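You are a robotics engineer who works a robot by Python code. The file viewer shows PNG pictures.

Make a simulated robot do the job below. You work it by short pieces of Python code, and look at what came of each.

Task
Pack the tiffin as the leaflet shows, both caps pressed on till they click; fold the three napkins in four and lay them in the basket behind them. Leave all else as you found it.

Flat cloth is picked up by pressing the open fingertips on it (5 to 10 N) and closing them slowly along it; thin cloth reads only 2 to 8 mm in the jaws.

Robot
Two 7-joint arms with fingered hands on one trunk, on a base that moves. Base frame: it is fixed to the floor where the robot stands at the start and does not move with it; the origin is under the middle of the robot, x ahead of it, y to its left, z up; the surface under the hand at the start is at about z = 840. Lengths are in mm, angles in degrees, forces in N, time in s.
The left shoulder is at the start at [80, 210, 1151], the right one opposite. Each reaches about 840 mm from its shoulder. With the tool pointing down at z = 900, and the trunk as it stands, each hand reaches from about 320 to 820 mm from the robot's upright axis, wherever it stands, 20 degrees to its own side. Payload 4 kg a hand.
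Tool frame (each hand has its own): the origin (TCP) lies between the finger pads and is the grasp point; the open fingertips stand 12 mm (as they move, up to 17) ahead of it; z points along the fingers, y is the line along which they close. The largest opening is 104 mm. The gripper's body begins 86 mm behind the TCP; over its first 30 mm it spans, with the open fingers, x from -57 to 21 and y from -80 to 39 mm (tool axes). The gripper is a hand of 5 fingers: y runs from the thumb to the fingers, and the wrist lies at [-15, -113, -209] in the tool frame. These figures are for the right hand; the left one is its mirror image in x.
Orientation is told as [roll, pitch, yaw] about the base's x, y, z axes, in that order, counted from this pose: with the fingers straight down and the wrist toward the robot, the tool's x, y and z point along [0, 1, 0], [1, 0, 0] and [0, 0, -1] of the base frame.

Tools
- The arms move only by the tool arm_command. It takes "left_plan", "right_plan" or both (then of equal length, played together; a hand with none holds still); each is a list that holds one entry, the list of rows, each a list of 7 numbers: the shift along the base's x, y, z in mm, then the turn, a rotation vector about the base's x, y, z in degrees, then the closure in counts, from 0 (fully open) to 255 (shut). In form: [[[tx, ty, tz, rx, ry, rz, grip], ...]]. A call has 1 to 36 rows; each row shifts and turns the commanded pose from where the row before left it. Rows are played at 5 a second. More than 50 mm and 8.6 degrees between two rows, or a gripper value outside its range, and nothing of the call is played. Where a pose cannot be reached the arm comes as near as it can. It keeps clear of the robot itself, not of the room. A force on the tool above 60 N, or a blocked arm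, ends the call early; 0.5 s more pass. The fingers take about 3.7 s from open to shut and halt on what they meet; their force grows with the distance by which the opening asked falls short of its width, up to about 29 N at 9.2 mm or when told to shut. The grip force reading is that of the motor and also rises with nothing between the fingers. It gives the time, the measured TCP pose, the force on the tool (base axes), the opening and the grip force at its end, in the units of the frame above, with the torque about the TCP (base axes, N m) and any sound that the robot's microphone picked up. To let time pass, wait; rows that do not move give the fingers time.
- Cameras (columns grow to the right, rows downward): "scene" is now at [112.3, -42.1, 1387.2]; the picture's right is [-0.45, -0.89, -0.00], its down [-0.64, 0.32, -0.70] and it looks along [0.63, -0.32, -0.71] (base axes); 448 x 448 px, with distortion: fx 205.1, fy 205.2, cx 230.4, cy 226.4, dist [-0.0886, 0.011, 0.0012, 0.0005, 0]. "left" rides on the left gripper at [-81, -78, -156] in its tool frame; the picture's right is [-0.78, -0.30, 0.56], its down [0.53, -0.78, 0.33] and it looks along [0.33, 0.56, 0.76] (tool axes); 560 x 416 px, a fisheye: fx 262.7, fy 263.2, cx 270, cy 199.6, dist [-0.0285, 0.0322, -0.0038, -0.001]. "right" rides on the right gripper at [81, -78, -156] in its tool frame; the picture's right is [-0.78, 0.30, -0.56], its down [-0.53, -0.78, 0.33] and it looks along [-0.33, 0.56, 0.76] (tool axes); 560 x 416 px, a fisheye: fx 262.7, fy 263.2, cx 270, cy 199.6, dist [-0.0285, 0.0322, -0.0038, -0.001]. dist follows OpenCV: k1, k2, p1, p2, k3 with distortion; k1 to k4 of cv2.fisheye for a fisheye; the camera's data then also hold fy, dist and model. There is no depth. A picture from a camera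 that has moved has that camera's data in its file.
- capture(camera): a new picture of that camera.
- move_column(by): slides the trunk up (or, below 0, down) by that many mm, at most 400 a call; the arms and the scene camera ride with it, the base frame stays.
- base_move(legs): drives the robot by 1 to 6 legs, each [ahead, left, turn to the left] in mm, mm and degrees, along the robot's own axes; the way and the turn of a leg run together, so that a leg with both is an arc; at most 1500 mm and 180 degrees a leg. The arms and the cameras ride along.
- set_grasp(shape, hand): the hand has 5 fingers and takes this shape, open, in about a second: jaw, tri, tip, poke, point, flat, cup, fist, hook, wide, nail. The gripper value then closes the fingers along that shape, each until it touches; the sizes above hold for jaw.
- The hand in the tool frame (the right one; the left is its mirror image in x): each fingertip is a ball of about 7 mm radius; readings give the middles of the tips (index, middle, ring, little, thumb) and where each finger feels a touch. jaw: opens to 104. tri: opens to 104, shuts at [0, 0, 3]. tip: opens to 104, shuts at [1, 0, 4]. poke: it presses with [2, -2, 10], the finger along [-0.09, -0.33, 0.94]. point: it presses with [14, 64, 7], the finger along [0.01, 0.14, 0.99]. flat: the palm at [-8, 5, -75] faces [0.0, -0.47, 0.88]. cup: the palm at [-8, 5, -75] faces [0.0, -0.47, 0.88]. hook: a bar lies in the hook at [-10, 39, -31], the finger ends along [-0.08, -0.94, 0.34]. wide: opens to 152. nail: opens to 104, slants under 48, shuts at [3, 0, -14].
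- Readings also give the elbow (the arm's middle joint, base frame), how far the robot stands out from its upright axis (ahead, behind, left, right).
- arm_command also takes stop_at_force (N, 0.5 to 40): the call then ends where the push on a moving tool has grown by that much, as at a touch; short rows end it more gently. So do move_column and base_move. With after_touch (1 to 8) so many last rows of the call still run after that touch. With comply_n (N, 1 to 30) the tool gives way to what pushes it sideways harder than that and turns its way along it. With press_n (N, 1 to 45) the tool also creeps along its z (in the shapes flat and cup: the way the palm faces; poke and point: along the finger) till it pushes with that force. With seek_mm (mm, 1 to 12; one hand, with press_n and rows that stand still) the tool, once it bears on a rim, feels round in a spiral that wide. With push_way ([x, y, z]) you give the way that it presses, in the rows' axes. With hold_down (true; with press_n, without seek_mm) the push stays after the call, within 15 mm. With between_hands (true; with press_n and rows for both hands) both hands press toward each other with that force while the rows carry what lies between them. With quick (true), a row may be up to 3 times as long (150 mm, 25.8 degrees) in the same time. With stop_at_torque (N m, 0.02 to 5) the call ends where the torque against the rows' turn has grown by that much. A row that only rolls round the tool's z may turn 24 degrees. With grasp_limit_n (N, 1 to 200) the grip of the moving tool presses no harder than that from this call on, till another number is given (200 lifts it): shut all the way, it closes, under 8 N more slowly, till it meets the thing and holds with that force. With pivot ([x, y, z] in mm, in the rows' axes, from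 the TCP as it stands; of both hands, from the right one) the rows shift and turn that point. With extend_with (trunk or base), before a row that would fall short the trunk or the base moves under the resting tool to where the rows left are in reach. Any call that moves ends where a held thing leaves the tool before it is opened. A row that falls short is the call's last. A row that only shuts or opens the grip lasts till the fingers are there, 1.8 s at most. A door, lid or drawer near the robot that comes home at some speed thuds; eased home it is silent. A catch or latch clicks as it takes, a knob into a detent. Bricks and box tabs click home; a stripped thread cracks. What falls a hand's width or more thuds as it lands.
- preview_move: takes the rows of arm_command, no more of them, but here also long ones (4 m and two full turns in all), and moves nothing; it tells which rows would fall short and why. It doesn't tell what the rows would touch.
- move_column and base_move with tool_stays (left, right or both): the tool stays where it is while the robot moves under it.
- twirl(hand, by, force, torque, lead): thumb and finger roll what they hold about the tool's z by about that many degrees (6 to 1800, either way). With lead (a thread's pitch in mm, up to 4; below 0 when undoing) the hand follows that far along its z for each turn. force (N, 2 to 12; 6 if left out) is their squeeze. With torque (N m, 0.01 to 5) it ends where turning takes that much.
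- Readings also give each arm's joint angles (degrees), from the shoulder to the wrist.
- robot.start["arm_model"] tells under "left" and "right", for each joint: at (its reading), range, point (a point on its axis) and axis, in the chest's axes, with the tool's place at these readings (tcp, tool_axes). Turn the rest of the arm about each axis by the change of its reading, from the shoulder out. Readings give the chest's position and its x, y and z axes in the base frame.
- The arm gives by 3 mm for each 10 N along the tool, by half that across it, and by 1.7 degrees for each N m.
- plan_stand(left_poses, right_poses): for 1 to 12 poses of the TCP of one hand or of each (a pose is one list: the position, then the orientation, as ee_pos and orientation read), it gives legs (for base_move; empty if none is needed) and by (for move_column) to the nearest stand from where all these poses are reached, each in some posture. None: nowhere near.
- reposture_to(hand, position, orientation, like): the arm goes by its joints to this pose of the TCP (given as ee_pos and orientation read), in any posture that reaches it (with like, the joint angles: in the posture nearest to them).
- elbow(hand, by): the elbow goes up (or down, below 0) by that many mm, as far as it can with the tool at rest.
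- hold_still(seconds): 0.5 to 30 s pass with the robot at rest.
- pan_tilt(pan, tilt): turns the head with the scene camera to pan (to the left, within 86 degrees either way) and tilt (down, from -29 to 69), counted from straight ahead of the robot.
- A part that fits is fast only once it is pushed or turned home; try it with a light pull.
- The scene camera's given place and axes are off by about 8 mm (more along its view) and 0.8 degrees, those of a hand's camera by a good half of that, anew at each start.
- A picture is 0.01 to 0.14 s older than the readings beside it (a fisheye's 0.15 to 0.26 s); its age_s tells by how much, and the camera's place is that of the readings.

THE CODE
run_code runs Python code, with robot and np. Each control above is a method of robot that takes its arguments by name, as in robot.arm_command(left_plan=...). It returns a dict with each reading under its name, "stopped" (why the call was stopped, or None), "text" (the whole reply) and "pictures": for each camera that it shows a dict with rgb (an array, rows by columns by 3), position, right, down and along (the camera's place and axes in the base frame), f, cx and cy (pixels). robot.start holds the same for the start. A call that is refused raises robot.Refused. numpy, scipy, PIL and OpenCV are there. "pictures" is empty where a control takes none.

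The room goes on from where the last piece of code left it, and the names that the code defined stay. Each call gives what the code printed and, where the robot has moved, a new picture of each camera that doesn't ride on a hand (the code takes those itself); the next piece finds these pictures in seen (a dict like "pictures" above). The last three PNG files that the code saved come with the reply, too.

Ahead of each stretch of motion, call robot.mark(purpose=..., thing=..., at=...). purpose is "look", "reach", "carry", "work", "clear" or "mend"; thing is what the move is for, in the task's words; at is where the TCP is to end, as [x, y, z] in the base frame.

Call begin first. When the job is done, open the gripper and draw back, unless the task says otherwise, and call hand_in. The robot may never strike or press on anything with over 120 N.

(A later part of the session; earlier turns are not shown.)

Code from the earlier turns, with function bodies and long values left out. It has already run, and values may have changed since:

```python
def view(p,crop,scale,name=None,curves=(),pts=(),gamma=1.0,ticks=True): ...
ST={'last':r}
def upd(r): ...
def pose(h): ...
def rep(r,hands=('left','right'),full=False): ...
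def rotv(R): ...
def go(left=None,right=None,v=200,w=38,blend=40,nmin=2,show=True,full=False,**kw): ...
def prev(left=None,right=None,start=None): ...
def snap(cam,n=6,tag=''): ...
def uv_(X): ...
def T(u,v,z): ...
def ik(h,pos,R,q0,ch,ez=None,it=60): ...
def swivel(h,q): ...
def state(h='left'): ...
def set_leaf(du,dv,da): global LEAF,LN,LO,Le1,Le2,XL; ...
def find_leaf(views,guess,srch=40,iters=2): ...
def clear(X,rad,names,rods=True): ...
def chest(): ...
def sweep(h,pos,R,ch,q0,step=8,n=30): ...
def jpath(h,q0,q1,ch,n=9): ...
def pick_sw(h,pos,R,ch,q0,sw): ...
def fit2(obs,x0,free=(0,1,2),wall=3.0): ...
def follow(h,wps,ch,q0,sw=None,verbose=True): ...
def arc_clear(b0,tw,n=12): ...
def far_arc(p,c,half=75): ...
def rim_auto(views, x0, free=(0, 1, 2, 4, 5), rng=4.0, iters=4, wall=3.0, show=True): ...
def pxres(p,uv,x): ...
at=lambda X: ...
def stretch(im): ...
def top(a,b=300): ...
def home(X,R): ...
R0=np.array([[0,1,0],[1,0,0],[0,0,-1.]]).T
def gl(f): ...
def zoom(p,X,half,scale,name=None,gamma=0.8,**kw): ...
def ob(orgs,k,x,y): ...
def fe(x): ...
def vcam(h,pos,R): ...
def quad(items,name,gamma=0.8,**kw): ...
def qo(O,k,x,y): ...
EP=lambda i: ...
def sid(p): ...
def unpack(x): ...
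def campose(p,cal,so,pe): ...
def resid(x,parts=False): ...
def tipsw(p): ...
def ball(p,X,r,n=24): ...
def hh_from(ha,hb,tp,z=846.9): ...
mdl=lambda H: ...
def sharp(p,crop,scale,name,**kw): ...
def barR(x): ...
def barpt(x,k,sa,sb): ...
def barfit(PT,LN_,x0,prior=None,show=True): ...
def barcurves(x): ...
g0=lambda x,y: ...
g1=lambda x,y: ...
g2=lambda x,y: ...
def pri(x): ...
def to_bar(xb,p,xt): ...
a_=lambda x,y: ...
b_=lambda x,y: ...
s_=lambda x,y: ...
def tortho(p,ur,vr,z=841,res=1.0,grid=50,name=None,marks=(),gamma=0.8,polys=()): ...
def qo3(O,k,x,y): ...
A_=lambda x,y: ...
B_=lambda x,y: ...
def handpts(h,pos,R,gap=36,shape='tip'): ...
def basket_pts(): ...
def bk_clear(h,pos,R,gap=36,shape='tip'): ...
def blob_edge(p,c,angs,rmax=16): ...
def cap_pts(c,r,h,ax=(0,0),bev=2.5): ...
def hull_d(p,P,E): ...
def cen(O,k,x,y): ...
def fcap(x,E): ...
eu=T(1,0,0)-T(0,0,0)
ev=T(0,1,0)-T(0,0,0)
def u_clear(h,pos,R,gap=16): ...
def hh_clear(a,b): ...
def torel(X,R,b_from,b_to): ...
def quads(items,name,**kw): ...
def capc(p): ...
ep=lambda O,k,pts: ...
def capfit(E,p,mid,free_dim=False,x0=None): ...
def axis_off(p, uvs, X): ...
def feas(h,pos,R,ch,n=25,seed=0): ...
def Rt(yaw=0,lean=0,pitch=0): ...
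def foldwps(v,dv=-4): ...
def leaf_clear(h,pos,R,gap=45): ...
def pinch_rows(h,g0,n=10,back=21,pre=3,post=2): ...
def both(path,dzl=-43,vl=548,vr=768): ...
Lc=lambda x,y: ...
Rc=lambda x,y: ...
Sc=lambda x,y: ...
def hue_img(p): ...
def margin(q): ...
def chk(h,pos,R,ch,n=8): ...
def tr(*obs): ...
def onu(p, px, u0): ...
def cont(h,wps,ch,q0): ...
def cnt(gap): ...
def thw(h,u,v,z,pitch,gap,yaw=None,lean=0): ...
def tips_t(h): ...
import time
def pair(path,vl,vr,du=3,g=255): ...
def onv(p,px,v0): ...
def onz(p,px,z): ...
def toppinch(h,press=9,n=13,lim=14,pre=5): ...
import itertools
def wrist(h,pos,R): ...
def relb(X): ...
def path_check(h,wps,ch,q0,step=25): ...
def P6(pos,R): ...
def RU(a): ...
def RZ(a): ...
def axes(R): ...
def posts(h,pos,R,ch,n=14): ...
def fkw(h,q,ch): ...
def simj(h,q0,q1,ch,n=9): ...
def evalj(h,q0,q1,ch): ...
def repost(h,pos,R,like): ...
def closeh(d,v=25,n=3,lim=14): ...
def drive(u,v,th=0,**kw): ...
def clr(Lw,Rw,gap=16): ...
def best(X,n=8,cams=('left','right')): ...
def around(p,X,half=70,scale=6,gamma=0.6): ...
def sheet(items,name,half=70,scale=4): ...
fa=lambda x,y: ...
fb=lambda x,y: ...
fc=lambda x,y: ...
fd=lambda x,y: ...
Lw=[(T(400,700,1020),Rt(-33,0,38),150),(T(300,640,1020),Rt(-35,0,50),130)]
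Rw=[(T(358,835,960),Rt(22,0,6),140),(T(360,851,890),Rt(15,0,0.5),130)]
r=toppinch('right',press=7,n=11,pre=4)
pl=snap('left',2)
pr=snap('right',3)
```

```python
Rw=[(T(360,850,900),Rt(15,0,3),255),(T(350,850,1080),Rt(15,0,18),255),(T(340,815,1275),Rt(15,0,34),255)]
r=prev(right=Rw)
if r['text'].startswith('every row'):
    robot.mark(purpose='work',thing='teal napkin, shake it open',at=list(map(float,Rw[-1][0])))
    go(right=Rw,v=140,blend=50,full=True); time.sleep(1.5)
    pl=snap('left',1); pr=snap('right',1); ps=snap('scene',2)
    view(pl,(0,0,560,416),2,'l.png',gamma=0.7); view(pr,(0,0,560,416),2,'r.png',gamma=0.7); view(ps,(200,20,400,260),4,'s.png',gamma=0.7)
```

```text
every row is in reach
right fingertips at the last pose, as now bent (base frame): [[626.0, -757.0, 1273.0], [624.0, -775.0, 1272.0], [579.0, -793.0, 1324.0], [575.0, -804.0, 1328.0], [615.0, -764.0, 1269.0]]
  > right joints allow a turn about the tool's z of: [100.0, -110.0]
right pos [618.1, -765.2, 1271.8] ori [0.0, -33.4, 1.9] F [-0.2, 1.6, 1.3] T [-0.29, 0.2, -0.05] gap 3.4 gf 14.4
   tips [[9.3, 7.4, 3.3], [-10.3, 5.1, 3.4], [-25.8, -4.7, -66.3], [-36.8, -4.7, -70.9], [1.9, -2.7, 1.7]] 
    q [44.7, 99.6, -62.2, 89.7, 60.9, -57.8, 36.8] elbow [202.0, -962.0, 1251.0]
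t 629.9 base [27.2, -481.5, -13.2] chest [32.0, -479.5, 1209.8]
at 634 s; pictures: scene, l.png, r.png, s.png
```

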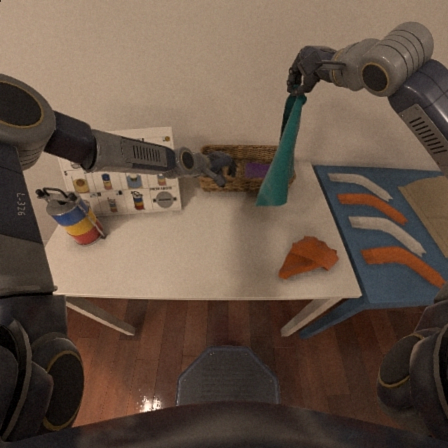

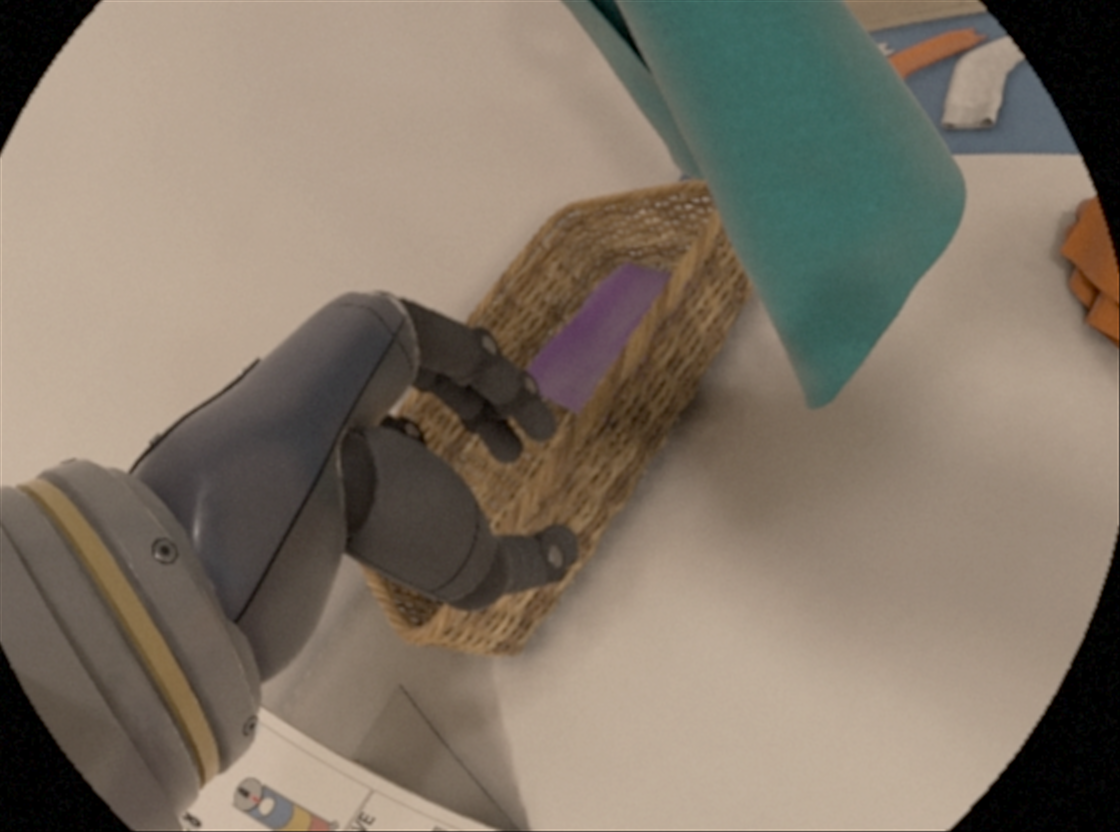

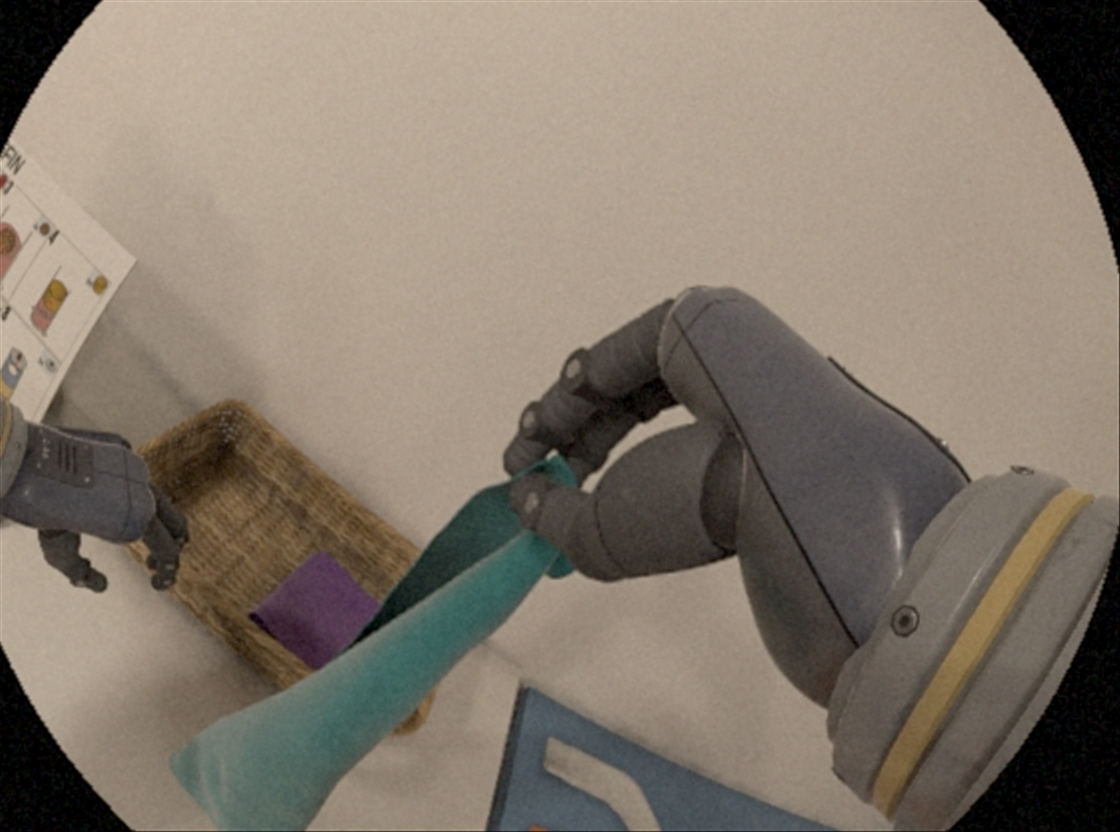

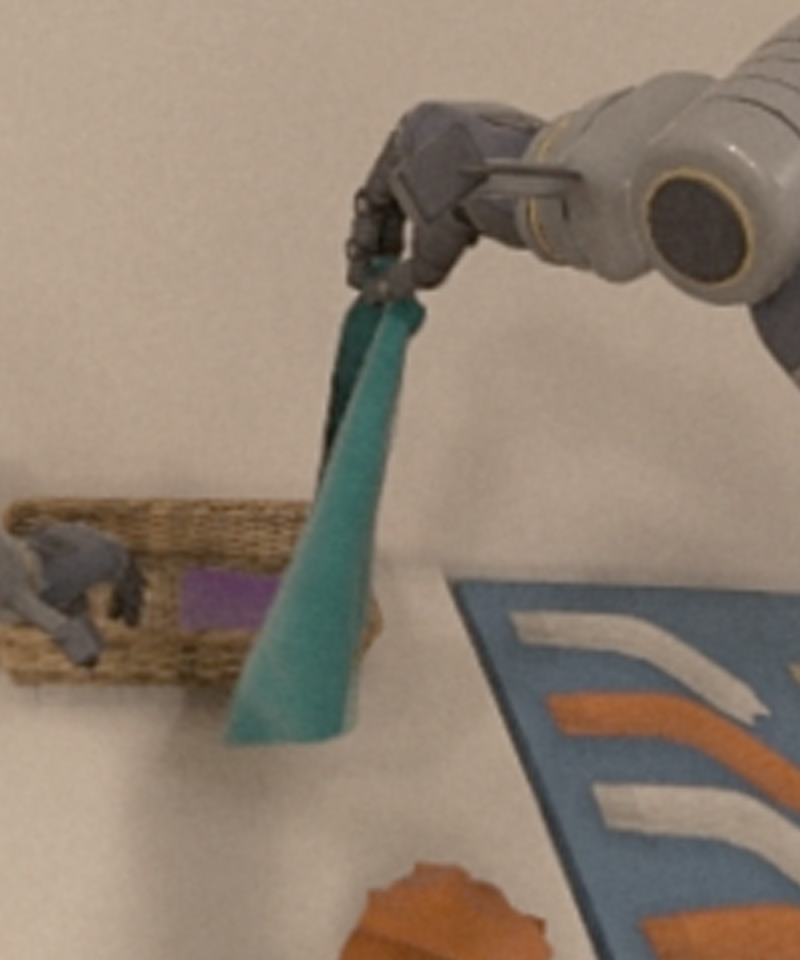

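```python
print('bottom',tr((pl,(409,204)),(pr,(85,381))))
drive(-510,640,0)
ch=chest();h='left';q0=ST['last']['left_joint angles'];print(np.round(uv_(pose('left')[0])),np.round(uv_(pose('right')[0])),q0)
out=[]
for (u,v,z),y,p in itertools.product(((100,580,1000),(80,540,1020),(120,600,1040)),(-40,-55),(45,60,70)):
    pos,R=T(u,v,z),Rt(y,0,p)
    q,e=ik(h,pos,R,[35,50,-70,80,20,10,5],ch,None,100)
    if e>1: continue
    for qq in sweep(h,pos,R,ch,q,14,7):
        if qq[1]<15 or margin(qq)<20 or qq[1]>80: continue
        s,dev,w=evalj(h,q0,qq,ch); out.append((s,dev,w,(u,v,z,y,p),np.round(qq).astype(int).tolist()))
out=[o for o in out if o[0]<45]; out.sort(key=lambda o:o[1]+0.5*abs(o[4][4]))
for o in out[:10]: print(o)
```

```text
bottom (array([297.5, 755.8, 918.5]), [array([11.4, -0.7]), array([ 0.8, -6.6])])
left pos [473.8, -534.6, 989.9] ori [0.4, -19.7, -49.7] F [0.6, 2.8, 1.6] T [-0.13, 0.18, -0.11] gap 31.9 gf 0.1
right pos [421.5, -685.2, 1271.7] ori [-0.1, -33.5, 1.8] F [0.0, 3.1, 0.4] T [-0.49, 0.1, -0.07] gap 3.4 gf 14.4
t 637.2 base [-166.8, -398.7, -13.5] chest [-164.2, -397.9, 1209.2]
base [-509.4  638. ] -0.1
[145. 622. 990.] [ 129.  780. 1272.] [13.4, 112.2, -139.2, 75.8, 164.6, 3.2, -32.3]
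(12, 12, 76, (100, 580, 1000, -55, 45), [46, 76, -103, 79, 7, 20, 68])
(9, 14, 80, (80, 540, 1020, -55, 45), [55, 77, -101, 84, -4, 23, 78])
(17, 19, 70, (80, 540, 1020, -55, 60), [57, 61, -94, 79, -1, 34, 62])
(11, 13, 76, (100, 580, 1000, -55, 45), [46, 79, -106, 79, 18, 21, 60])
(12, 20, 76, (100, 580, 1000, -55, 45), [47, 74, -100, 79, -4, 20, 76])
(17, 18, 69, (100, 580, 1000, -55, 60), [48, 60, -95, 74, 9, 32, 52])
(17, 25, 70, (100, 580, 1000, -55, 60), [49, 57, -91, 74, -2, 32, 59])
(16, 23, 60, (80, 540, 1020, -55, 70), [56, 54, -93, 74, 7, 43, 51])
(17, 23, 69, (80, 540, 1020, -55, 60), [57, 65, -99, 79, 10, 34, 55])
(18, 19, 68, (100, 580, 1000, -55, 60), [48, 64, -100, 74, 20, 33, 46])
at 638 s; pictures: scene
```

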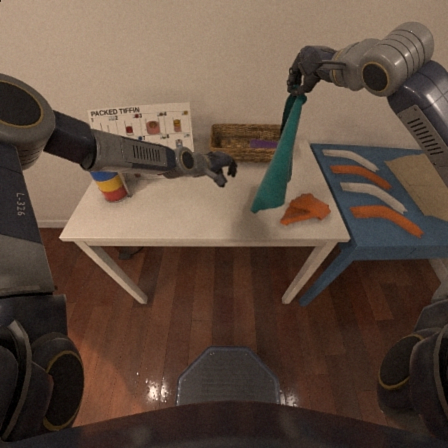

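```python
robot.mark(purpose='reach',thing='teal napkin, a second corner',at=list(map(float,T(130,700,980))))
repost('left',T(100,580,1000),Rt(-55,0,60),[49,57,-91,74,-2,32,59])
Rw=[(T(110,770,1275),Rt(85,-10,20),255)]
r=prev(right=Rw)
if r['text'].startswith('every row'):
    go(right=Rw,v=100,w=30,full=True); time.sleep(3)
    pl=snap('left',1); pr=snap('right',1); ps=snap('scene',1)
    view(pl,(0,0,560,416),2,'l.png',gamma=0.7); view(pr,(0,0,560,416),2,'r.png',gamma=0.7); view(ps,(200,20,400,260),4,'s.png',gamma=0.7)
```

```text
left pos [440.0, -483.0, 999.8] ori [-0.8, -60.1, -67.6] F [-0.7, 4.1, 2.3] T [0.27, 0.0, 0.06] gap 31.9 gf 0.1
   tips [[-8.2, 23.3, 4.3], [9.4, 23.5, 4.0], [24.8, -7.1, -55.4], [37.2, -8.7, -61.7], [0.3, -24.2, 3.1]] 
    q [49.2, 56.7, -90.8, 74.3, -1.7, 31.6, 59.3] elbow [150.0, -47.0, 1045.0]
t 642.1 base [-166.7, -398.8, -13.5] chest [-163.8, -397.4, 1208.9]
every row is in reach
right fingertips at the last pose, as now bent (base frame): [[399.0, -661.0, 1273.0], [416.0, -670.0, 1276.0], [409.0, -702.0, 1339.0], [418.0, -708.0, 1345.0], [402.0, -673.0, 1273.0]]
  > right joints allow a turn about the tool's z of: [60.0, -20.0]
right pos [404.6, -670.4, 1275.5] ori [-10.1, -20.1, 71.7] F [1.8, 0.5, -0.1] T [-0.06, 0.17, 0.33] gap 3.2 gf 14.8
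   tips [[9.3, 6.0, 3.4], [-9.8, 5.5, 3.2], [-25.8, -4.7, -66.3], [-36.8, -4.7, -70.9], [0.3, -2.0, 0.9]] 
    q [26.1, 101.1, -45.4, 37.7, 111.1, -93.3, -61.5] elbow [83.0, -819.0, 1254.0]
t 645.6 base [-166.7, -398.8, -13.5] chest [-163.4, -397.5, 1209.3]
at 647 s; pictures: scene, l.png, r.png, s.png
```

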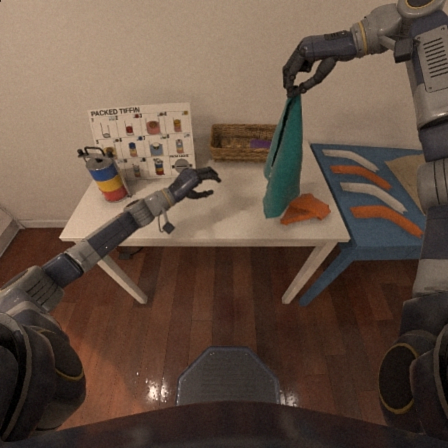

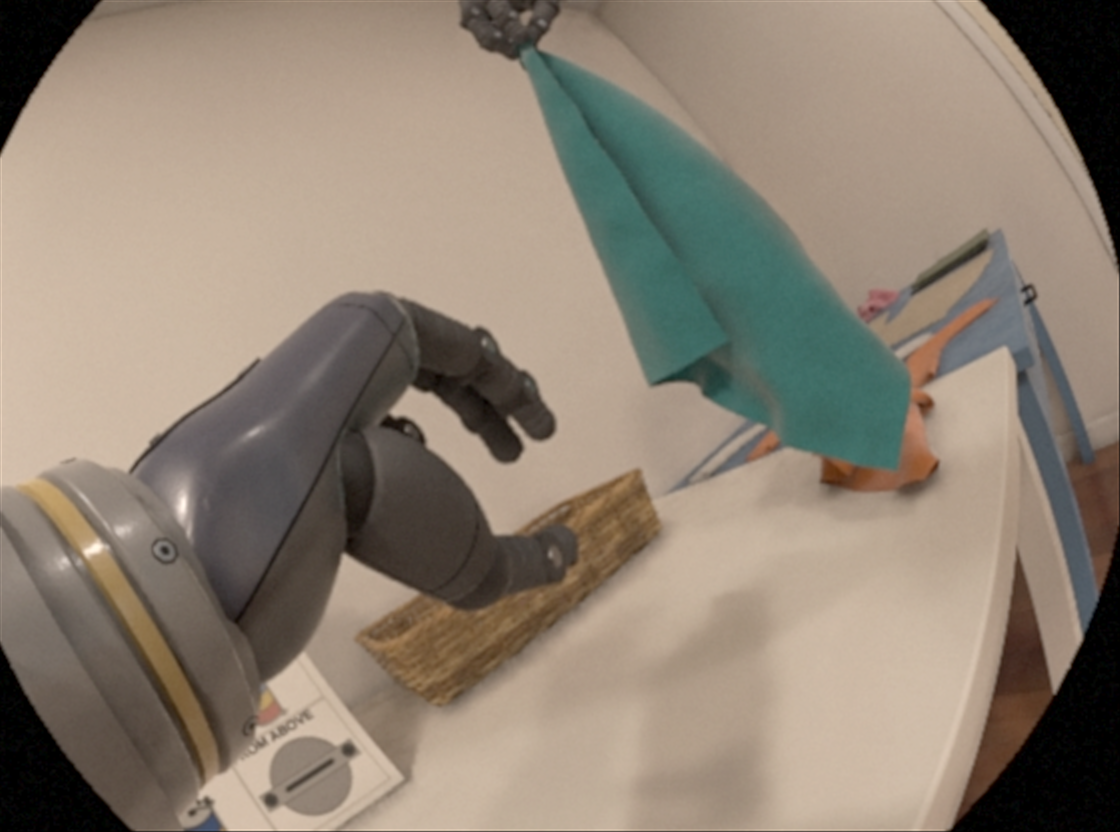

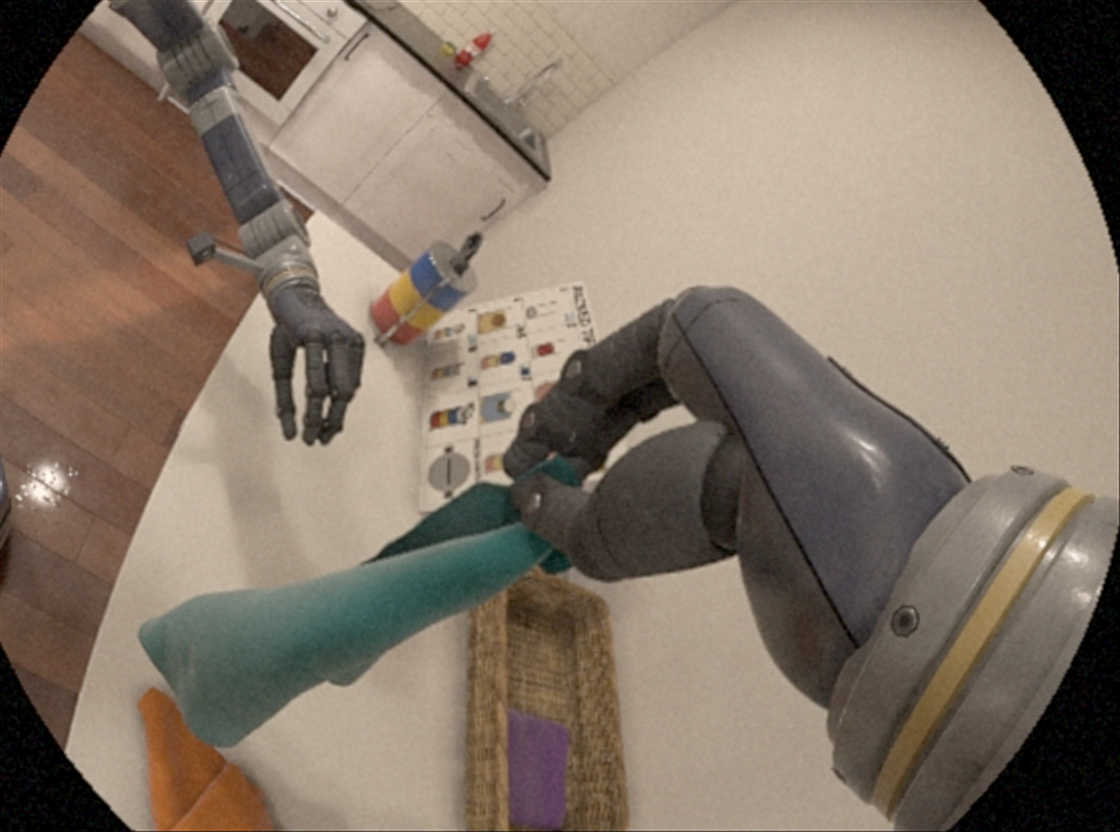

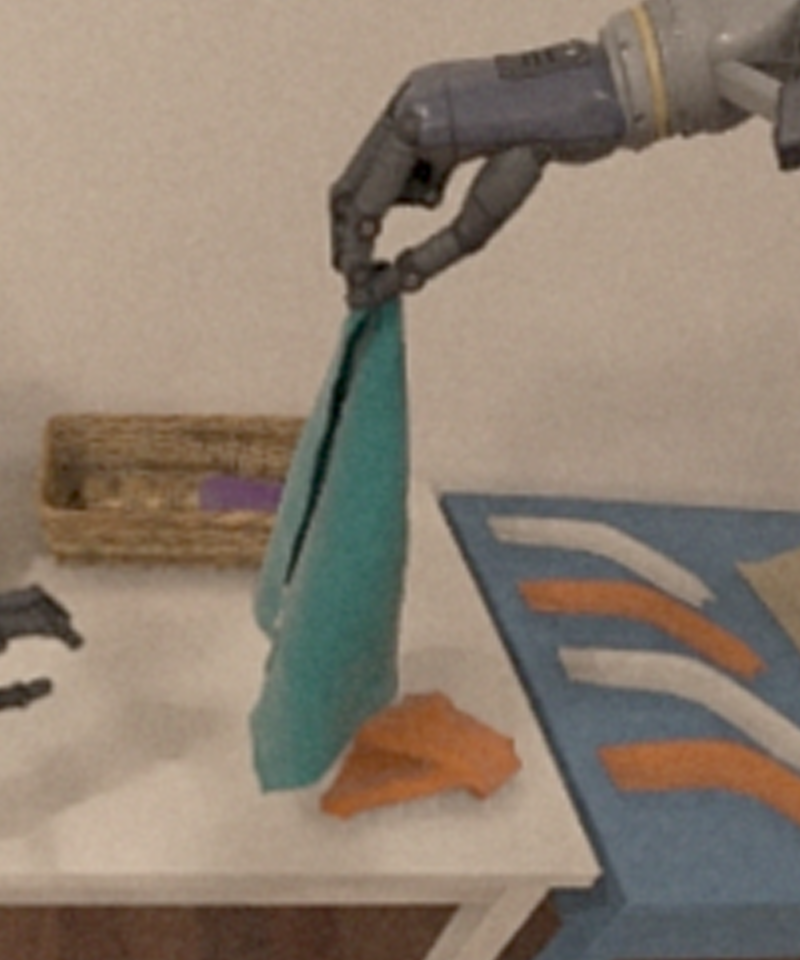

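```python
time.sleep(3)
pl=snap('left',2); pr=snap('right',2); ps=snap('scene',4)
view(pl,(300,120,470,250),6,'l.png',gamma=0.7); view(pr,(50,220,300,390),4,'r.png',gamma=0.7); view(ps,(245,130,315,225),10,'s.png',gamma=0.7)
print(uv_(pl['position']),uv_(pr['position']),uv_(ps['position']))
```

```text
[ -69.1  482.9 1006.5] [  -6.7  878.9 1379. ] [-396.2  630.  1442.4]
at 647 s; pictures: l.png, r.png, s.png
```

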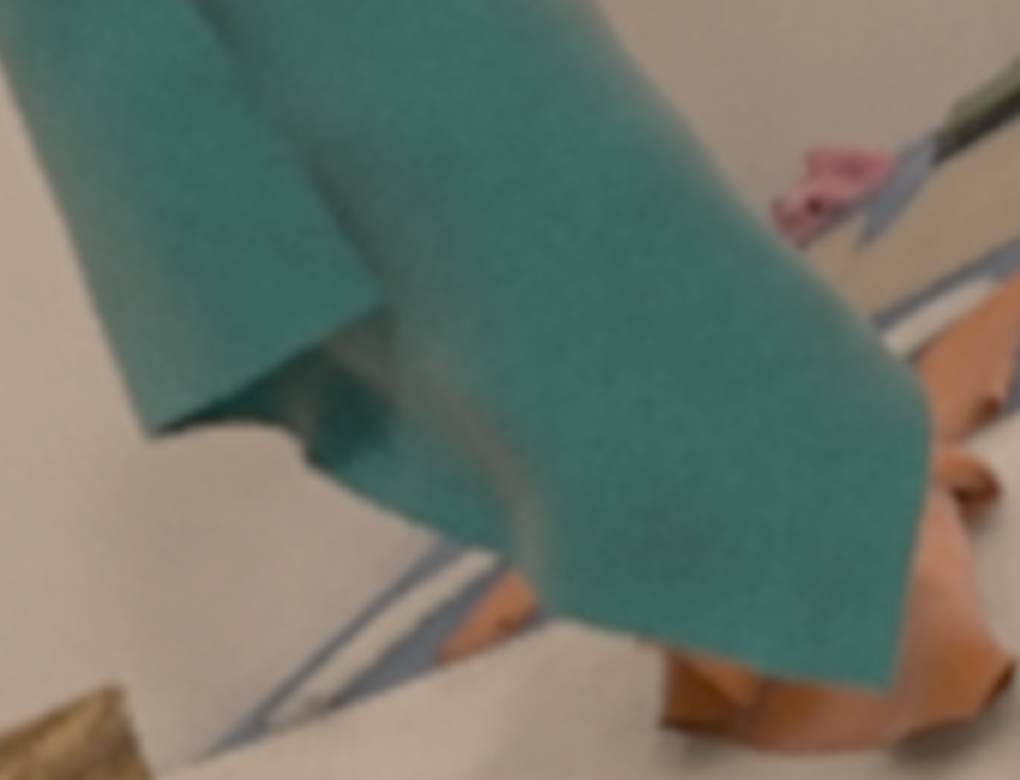

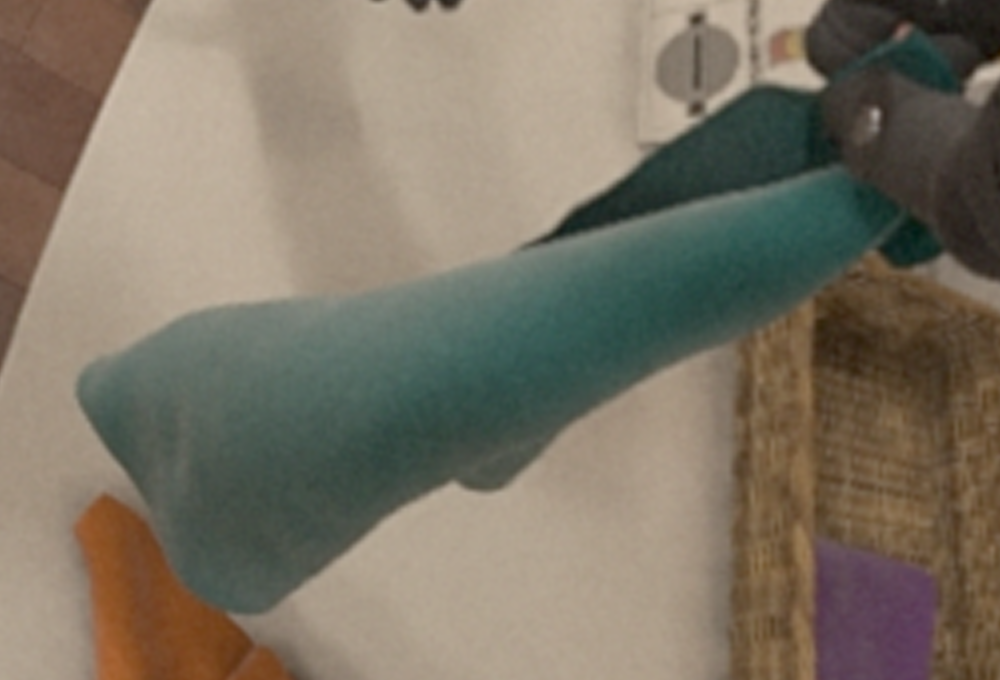

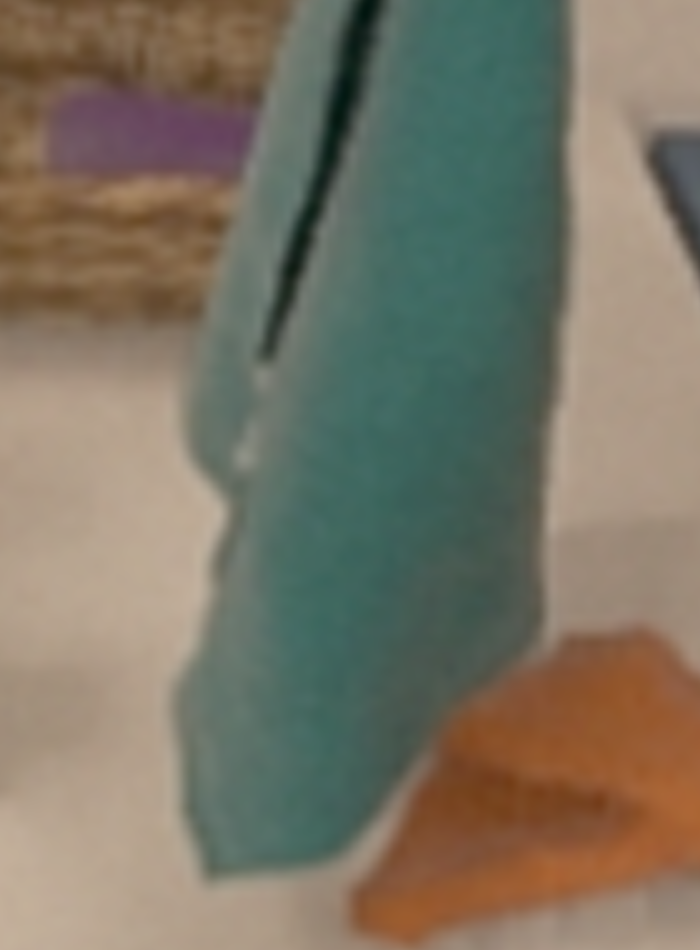

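```python
fl=lambda x,y:(300+x/6,120+y/6); fs=lambda x,y:(245+x/10,130+y/10); fr=lambda x,y:(50+x/4,220+y/4)
print('B',tr((pl,fl(387,303)),(ps,fs(232,500))))
print('pleat',tr((pl,fl(148,436)),(ps,fs(186,425))))
print('bottom',tr((pl,fl(890,692)),(ps,fs(208,884))))
print('cone left low',tr((pl,fl(548,612)),(ps,fs(178,690))))
print('inner',[onv(pl,fl(305,462),v) for v in (750,770,790,810)],[onv(pl,fl(240,420),v) for v in (750,770,790)])
print('edge1 mid',tr((pl,fl(195,0)),(ps,fs(290,235))))
print(np.round(uv_(pose('right')[0])))
```

```text
B (array([ 120.6,  758.3, 1007.6]), [array([-2.7, -0.4]), array([0.4, 1. ])])
pleat (array([ 176. ,  744. , 1005.2]), [array([5. , 0.4]), array([-1.1, -1.7])])
bottom (array([ 60.1, 761. , 888.3]), [array([-0.9, -0.2]), array([0. , 0.3])])
cone left low (array([114. , 748.5, 933.4]), [array([1.2, 0.2]), array([-0.1, -0.4])])
inner [array([152.7, 750. , 985.9]), array([169.3, 770. , 984.4]), array([185.9, 790. , 982.9]), array([202.5, 810. , 981.3])] [array([ 162.4,  750. , 1001.2]), array([ 179.7,  770. , 1000.8]), array([ 197.1,  790. , 1000.4])]
edge1 mid (array([ 131.5,  767.9, 1091.7]), [array([-8.2, -1. ]), array([1.8, 3.3])])
[ 109.  770. 1276.]
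at 647 s; pictures: none, as the robot has not moved
```

```python
EU=np.r_[eu[:2],0];EV=np.r_[ev[:2],0];EZ=np.array([0,0,1.])
def Rup(el,tilt,head=0,h='left'):
    # flap plane along heading 'head' (deg, ccw from +u); fingers rise by el in that plane, tilted by 'tilt' toward the cloth
    s=1 if h=='left' else -1
    f=RZ(head)@EU; n=s*(RZ(head)@EV)
    a=np.cos(np.radians(el))*f+np.sin(np.radians(el))*EZ
    z=np.cos(np.radians(tilt))*a+np.sin(np.radians(tilt))*n; y=-np.cos(np.radians(tilt))*n+np.sin(np.radians(tilt))*a
    return np.column_stack([np.cross(y,z),y,z])
def thR(X,R,gap): return (np.array(X)-R@np.array([0,-(gap/2+8),3]),R,cnt(gap))
print(np.linalg.det(R0),np.linalg.det(Rup(35,35)))
Bt=np.array([79,705,1077.])
for el,tilt in ((45,35),(35,35),(25,38)):
    R=Rup(el,tilt,8);W=[thR(T(*(Bt+[5,-75,-35])),R,36),thR(T(*(Bt+[25,14,-14])),R,36),thR(T(*(Bt+[25,14,16])),R,36)]
    X,rr=handpts('left',*W[1][:2],36,'tip');U=np.array([uv_(x) for x in X])
    print(el,tilt,'zmin',round((U[:,2]-rr).min()),'vmax',round((U[:,1]+rr).max()-Bt[1]),'cam',np.round(U[-1]-Bt),'wrist',np.round(uv_(wrist('left',*W[1][:2]))))
    r=robot.preview_move(left_plan=[[[*map(float,b[0]-a[0]),*map(float,rotv(b[1]@a[1].T)),170] for a,b in zip([pose('left')]+W[:-1],W)]]);print('  ',r['text'].split('\n')[0][:200])
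r=prev(right=[(T(70,720,1345),Rt(85,-10,20),255)])
```

```text
1.0 1.0000000000000069
45 35 zmin 849 vmax 30 cam [-164.  -11.  -76.] wrist [-49. 690. 894.]
   every row is in reach
35 35 zmin 877 vmax 33 cam [-171.   -9.  -43.] wrist [-76. 693. 922.]
   every row is in reach
25 38 zmin 911 vmax 25 cam [-172.  -18.   -8.] wrist [-96. 685. 956.]
   every row is in reach
every row is in reach
right fingertips at the last pose, as now bent (base frame): [[372.0, -604.0, 1343.0], [389.0, -611.0, 1346.0], [382.0, -644.0, 1409.0], [391.0, -650.0, 1415.0], [376.0, -614.0, 1343.0]]
at 647 s; pictures: scene
```

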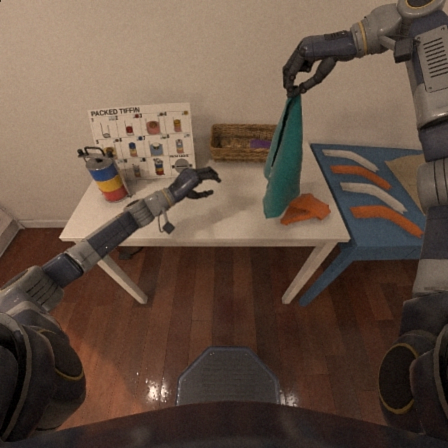

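```python
RUP=Rup(30,38,8)
Lw=[thR(T(*(Bt+[5,-70,-30])),RUP,36)]
Rw=[(T(70,720,1345),Rt(85,-10,20),255)]
r=prev(left=Lw,right=Rw)
if r['text'].startswith('every row'):
    go(left=Lw,right=Rw,v=80,w=35,full=True); time.sleep(3); time.sleep(3)
    pl2=snap('left',2); ps2=snap('scene',3)
    view(pl2,(0,0,560,416),2,'l.png',gamma=0.7,pts=[T(*Bt)]); view(ps2,(190,90,310,230),7,'s.png',gamma=0.7,pts=[T(*Bt)])
    print(tips_t('left'),uv_(pl2['position']))
```

```text
every row is in reach
left fingertips at the last pose, as now bent (base frame): [[437.0, -497.0, 1071.0], [445.0, -499.0, 1055.0], [399.0, -481.0, 1009.0], [399.0, -478.0, 995.0], [412.0, -532.0, 1048.0]]
right fingertips at the last pose, as now bent (base frame): [[372.0, -604.0, 1343.0], [389.0, -611.0, 1346.0], [382.0, -644.0, 1409.0], [391.0, -650.0, 1415.0], [376.0, -614.0, 1343.0]]
  > left joints allow a turn about the tool's z of: [220.0, -80.0]
  > right joints allow a turn about the tool's z of: [20.0, -10.0]
left pos [424.5, -512.6, 1053.1] ori [-114.3, -18.3, 50.3] F [-2.0, 4.1, 1.2] T [0.49, 0.63, -0.2] gap 33.9 gf 0.1
   tips [[-9.2, 24.6, 3.7], [9.0, 24.0, 3.6], [24.8, -7.1, -55.4], [37.2, -8.7, -61.7], [0.7, -24.7, 3.5]] 
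    q [1.5, 19.7, -42.1, 71.7, 61.4, 54.0, 29.4] elbow [47.0, -215.0, 922.0]
right pos [377.7, -615.0, 1344.2] ori [-10.1, -20.2, 71.6] F [0.2, 2.4, 0.3] T [-0.26, -0.05, -0.03] gap 3.2 gf 13.6
   tips [[9.3, 6.0, 3.4], [-9.8, 5.5, 3.2], [-25.8, -4.7, -66.3], [-36.8, -4.7, -70.9], [0.3, -2.0, 0.9]] 
    q [23.7, 108.5, -44.6, 41.6, 112.9, -92.7, -50.1] elbow [85.0, -804.0, 1291.0]
t 650.7 base [-166.7, -398.7, -13.5] chest [-163.9, -398.0, 1209.3]
[[ 100.8  593.5 1070.2]
 [ 109.5  592.6 1054.3]
 [  59.4  587.2 1007.8]
 [  60.1  584.4  994.1]
 [  84.8  634.6 1046.1]] [-102.5  607.4 1038.4]
at 653 s; pictures: scene, l.png, s.png
```

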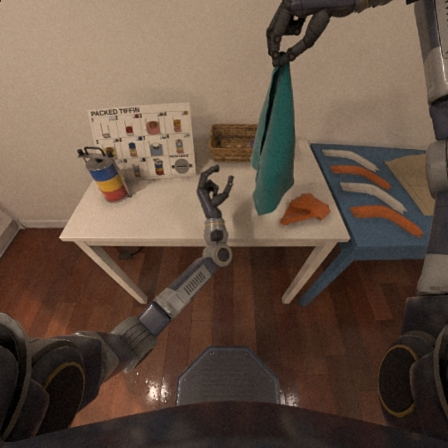

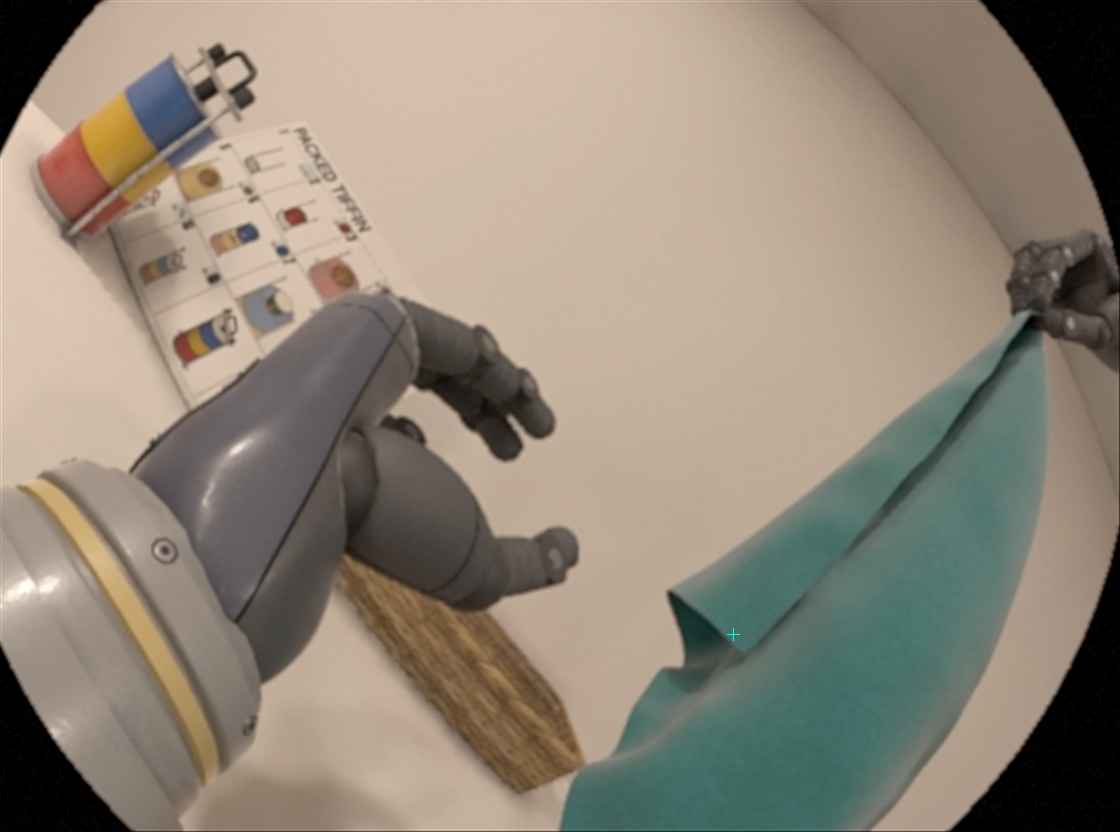

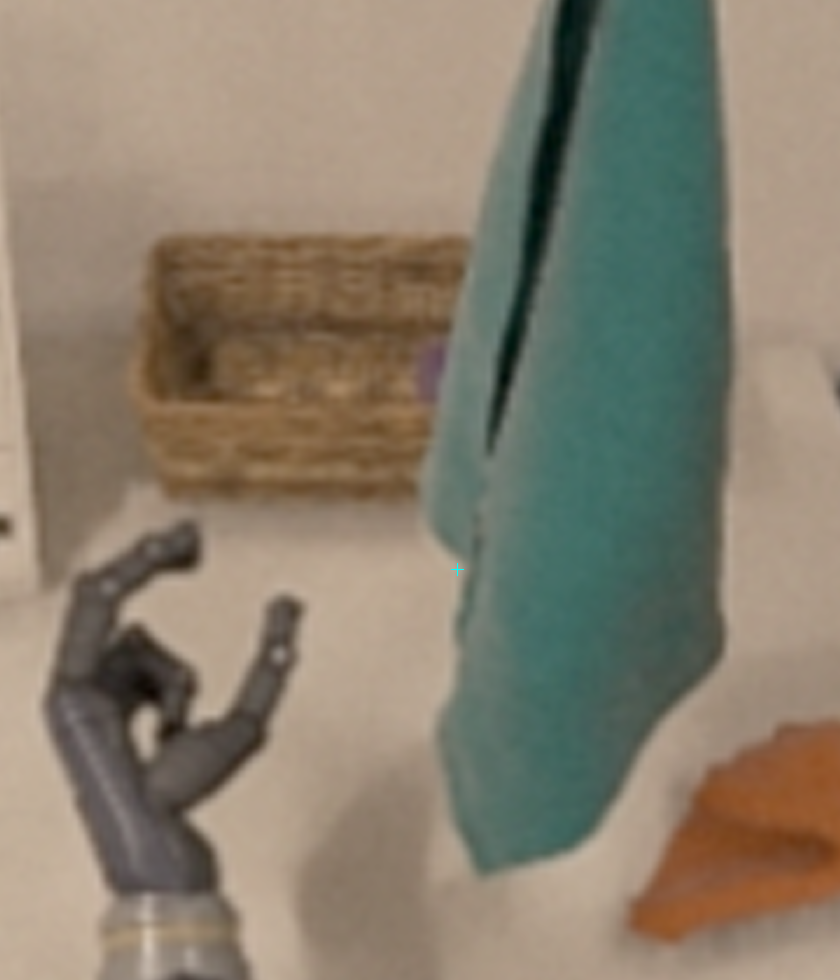

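```python
def shifted(p,d):
    q=dict(p);q['position']=np.array(p['position'])+d;return q
dR=pose('right')[0]-np.array([404.6,-670.4,1275.5]); p1=shifted(pl,dR)
g=lambda x,y:(x/2,y/2); gs=lambda x,y:(190+x/7,90+y/7)
print('B',tr((p1,fl(387,303)),(pl2,g(743,654))),tr((p1,fl(387,303)),(pl2,g(743,654)),(ps2,gs(470,572))))
print('pleat',tr((p1,fl(148,436)),(pl2,g(667,592))))
print('inner a',tr((p1,fl(290,428)),(pl2,g(682,666))),'inner b',tr((p1,fl(305,462)),(pl2,g(665,668))))
print('cone low',tr((p1,fl(548,612)),(pl2,g(580,768))))
view(pl2,(290,260,410,380),8,'l.png',gamma=0.7)
```

```text
B (array([  81.5,  716. , 1075. ]), [array([-0.1, -0.8]), array([-1.2,  0.5])]) (array([  78.6,  712.1, 1074.9]), [array([ 0.1, -0.8]), array([-2.1, -1.8]), array([0.5, 0.3])])
pleat (array([ 145.8,  697.3, 1077.4]), [array([0.1, 0.5]), array([ 0.6, -0.3])])
inner a (array([ 135.8,  730.4, 1060.3]), [array([0.2, 0.8]), array([ 1.1, -0.5])]) inner b (array([ 130.6,  722.4, 1052.4]), [array([0.1, 0.5]), array([ 0.7, -0.3])])
cone low (array([ 85.8, 714.3, 998.9]), [array([0.1, 0.3]), array([ 0.4, -0.2])])
at 653 s; pictures: l.png
```

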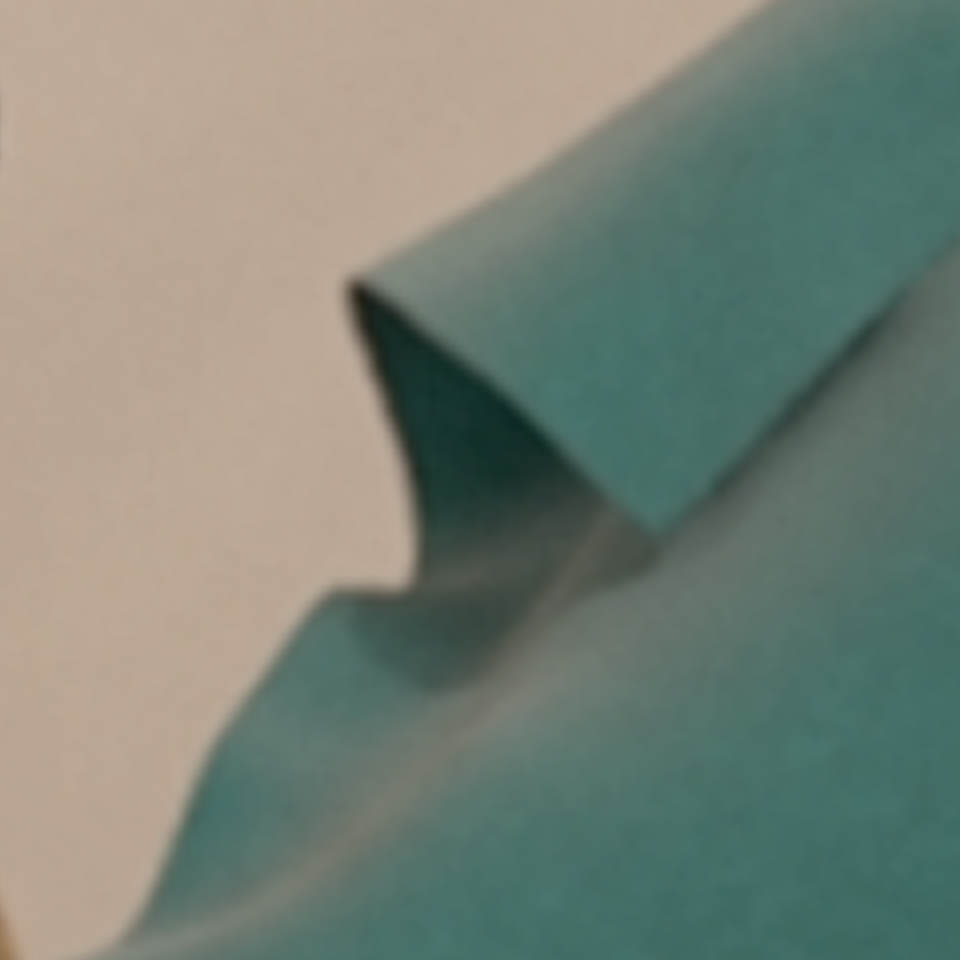

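```python
RUP=Rup(42,36,14)
Lw=[thR(T(102,688,1050),RUP,36),thR(T(108,721,1055),RUP,36),thR(T(107,722,1093),RUP,36)]
X,rr=handpts('left',*Lw[0][:2],36,'tip');U=np.array([uv_(x) for x in X]);print('table clearance',np.min(np.hypot(np.maximum(3-U[:,0],0),np.maximum(U[:,2]-841,0))-rr))
r=prev(left=Lw)
if r['text'].startswith('every row'):
    go(left=Lw,v=45,blend=6,full=True); time.sleep(1)
    pl2=snap('left',2); ps2=snap('scene',3)
    view(pl2,(170,130,420,380),4,'l.png',gamma=0.7); view(ps2,(220,110,310,230),8,'s.png',gamma=0.7)
    print(tips_t('left'))
```

```text
table clearance 36.263216032649396
every row is in reach
left fingertips at the last pose, as now bent (base frame): [[429.0, -582.0, 1120.0], [441.0, -583.0, 1107.0], [402.0, -574.0, 1051.0], [405.0, -571.0, 1037.0], [414.0, -622.0, 1093.0]]
  > left joints allow a turn about the tool's z of: [360.0, -110.0]
left pos [422.0, -600.4, 1101.8] ori [-126.0, -23.1, 62.5] F [-2.1, 4.0, 1.0] T [0.47, 0.59, -0.14] gap 33.9 gf 0.2
   tips [[-9.2, 24.6, 3.7], [9.0, 24.0, 3.6], [24.8, -7.1, -55.4], [37.2, -8.7, -61.7], [0.7, -24.7, 3.5]] 
    q [-21.2, 40.8, -39.3, 44.5, 67.7, 78.5, 27.0] elbow [118.0, -305.0, 972.0]
t 656.7 base [-166.7, -398.8, -13.5] chest [-163.8, -398.6, 1209.3]
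[[ 112.3  678.9 1120.3]
 [ 123.9  676.4 1106.5]
 [  84.2  676.7 1050.6]
 [  87.3  673.5 1037.3]
 [ 107.6  721.2 1093.5]]
at 657 s; pictures: scene, l.png, s.png
```

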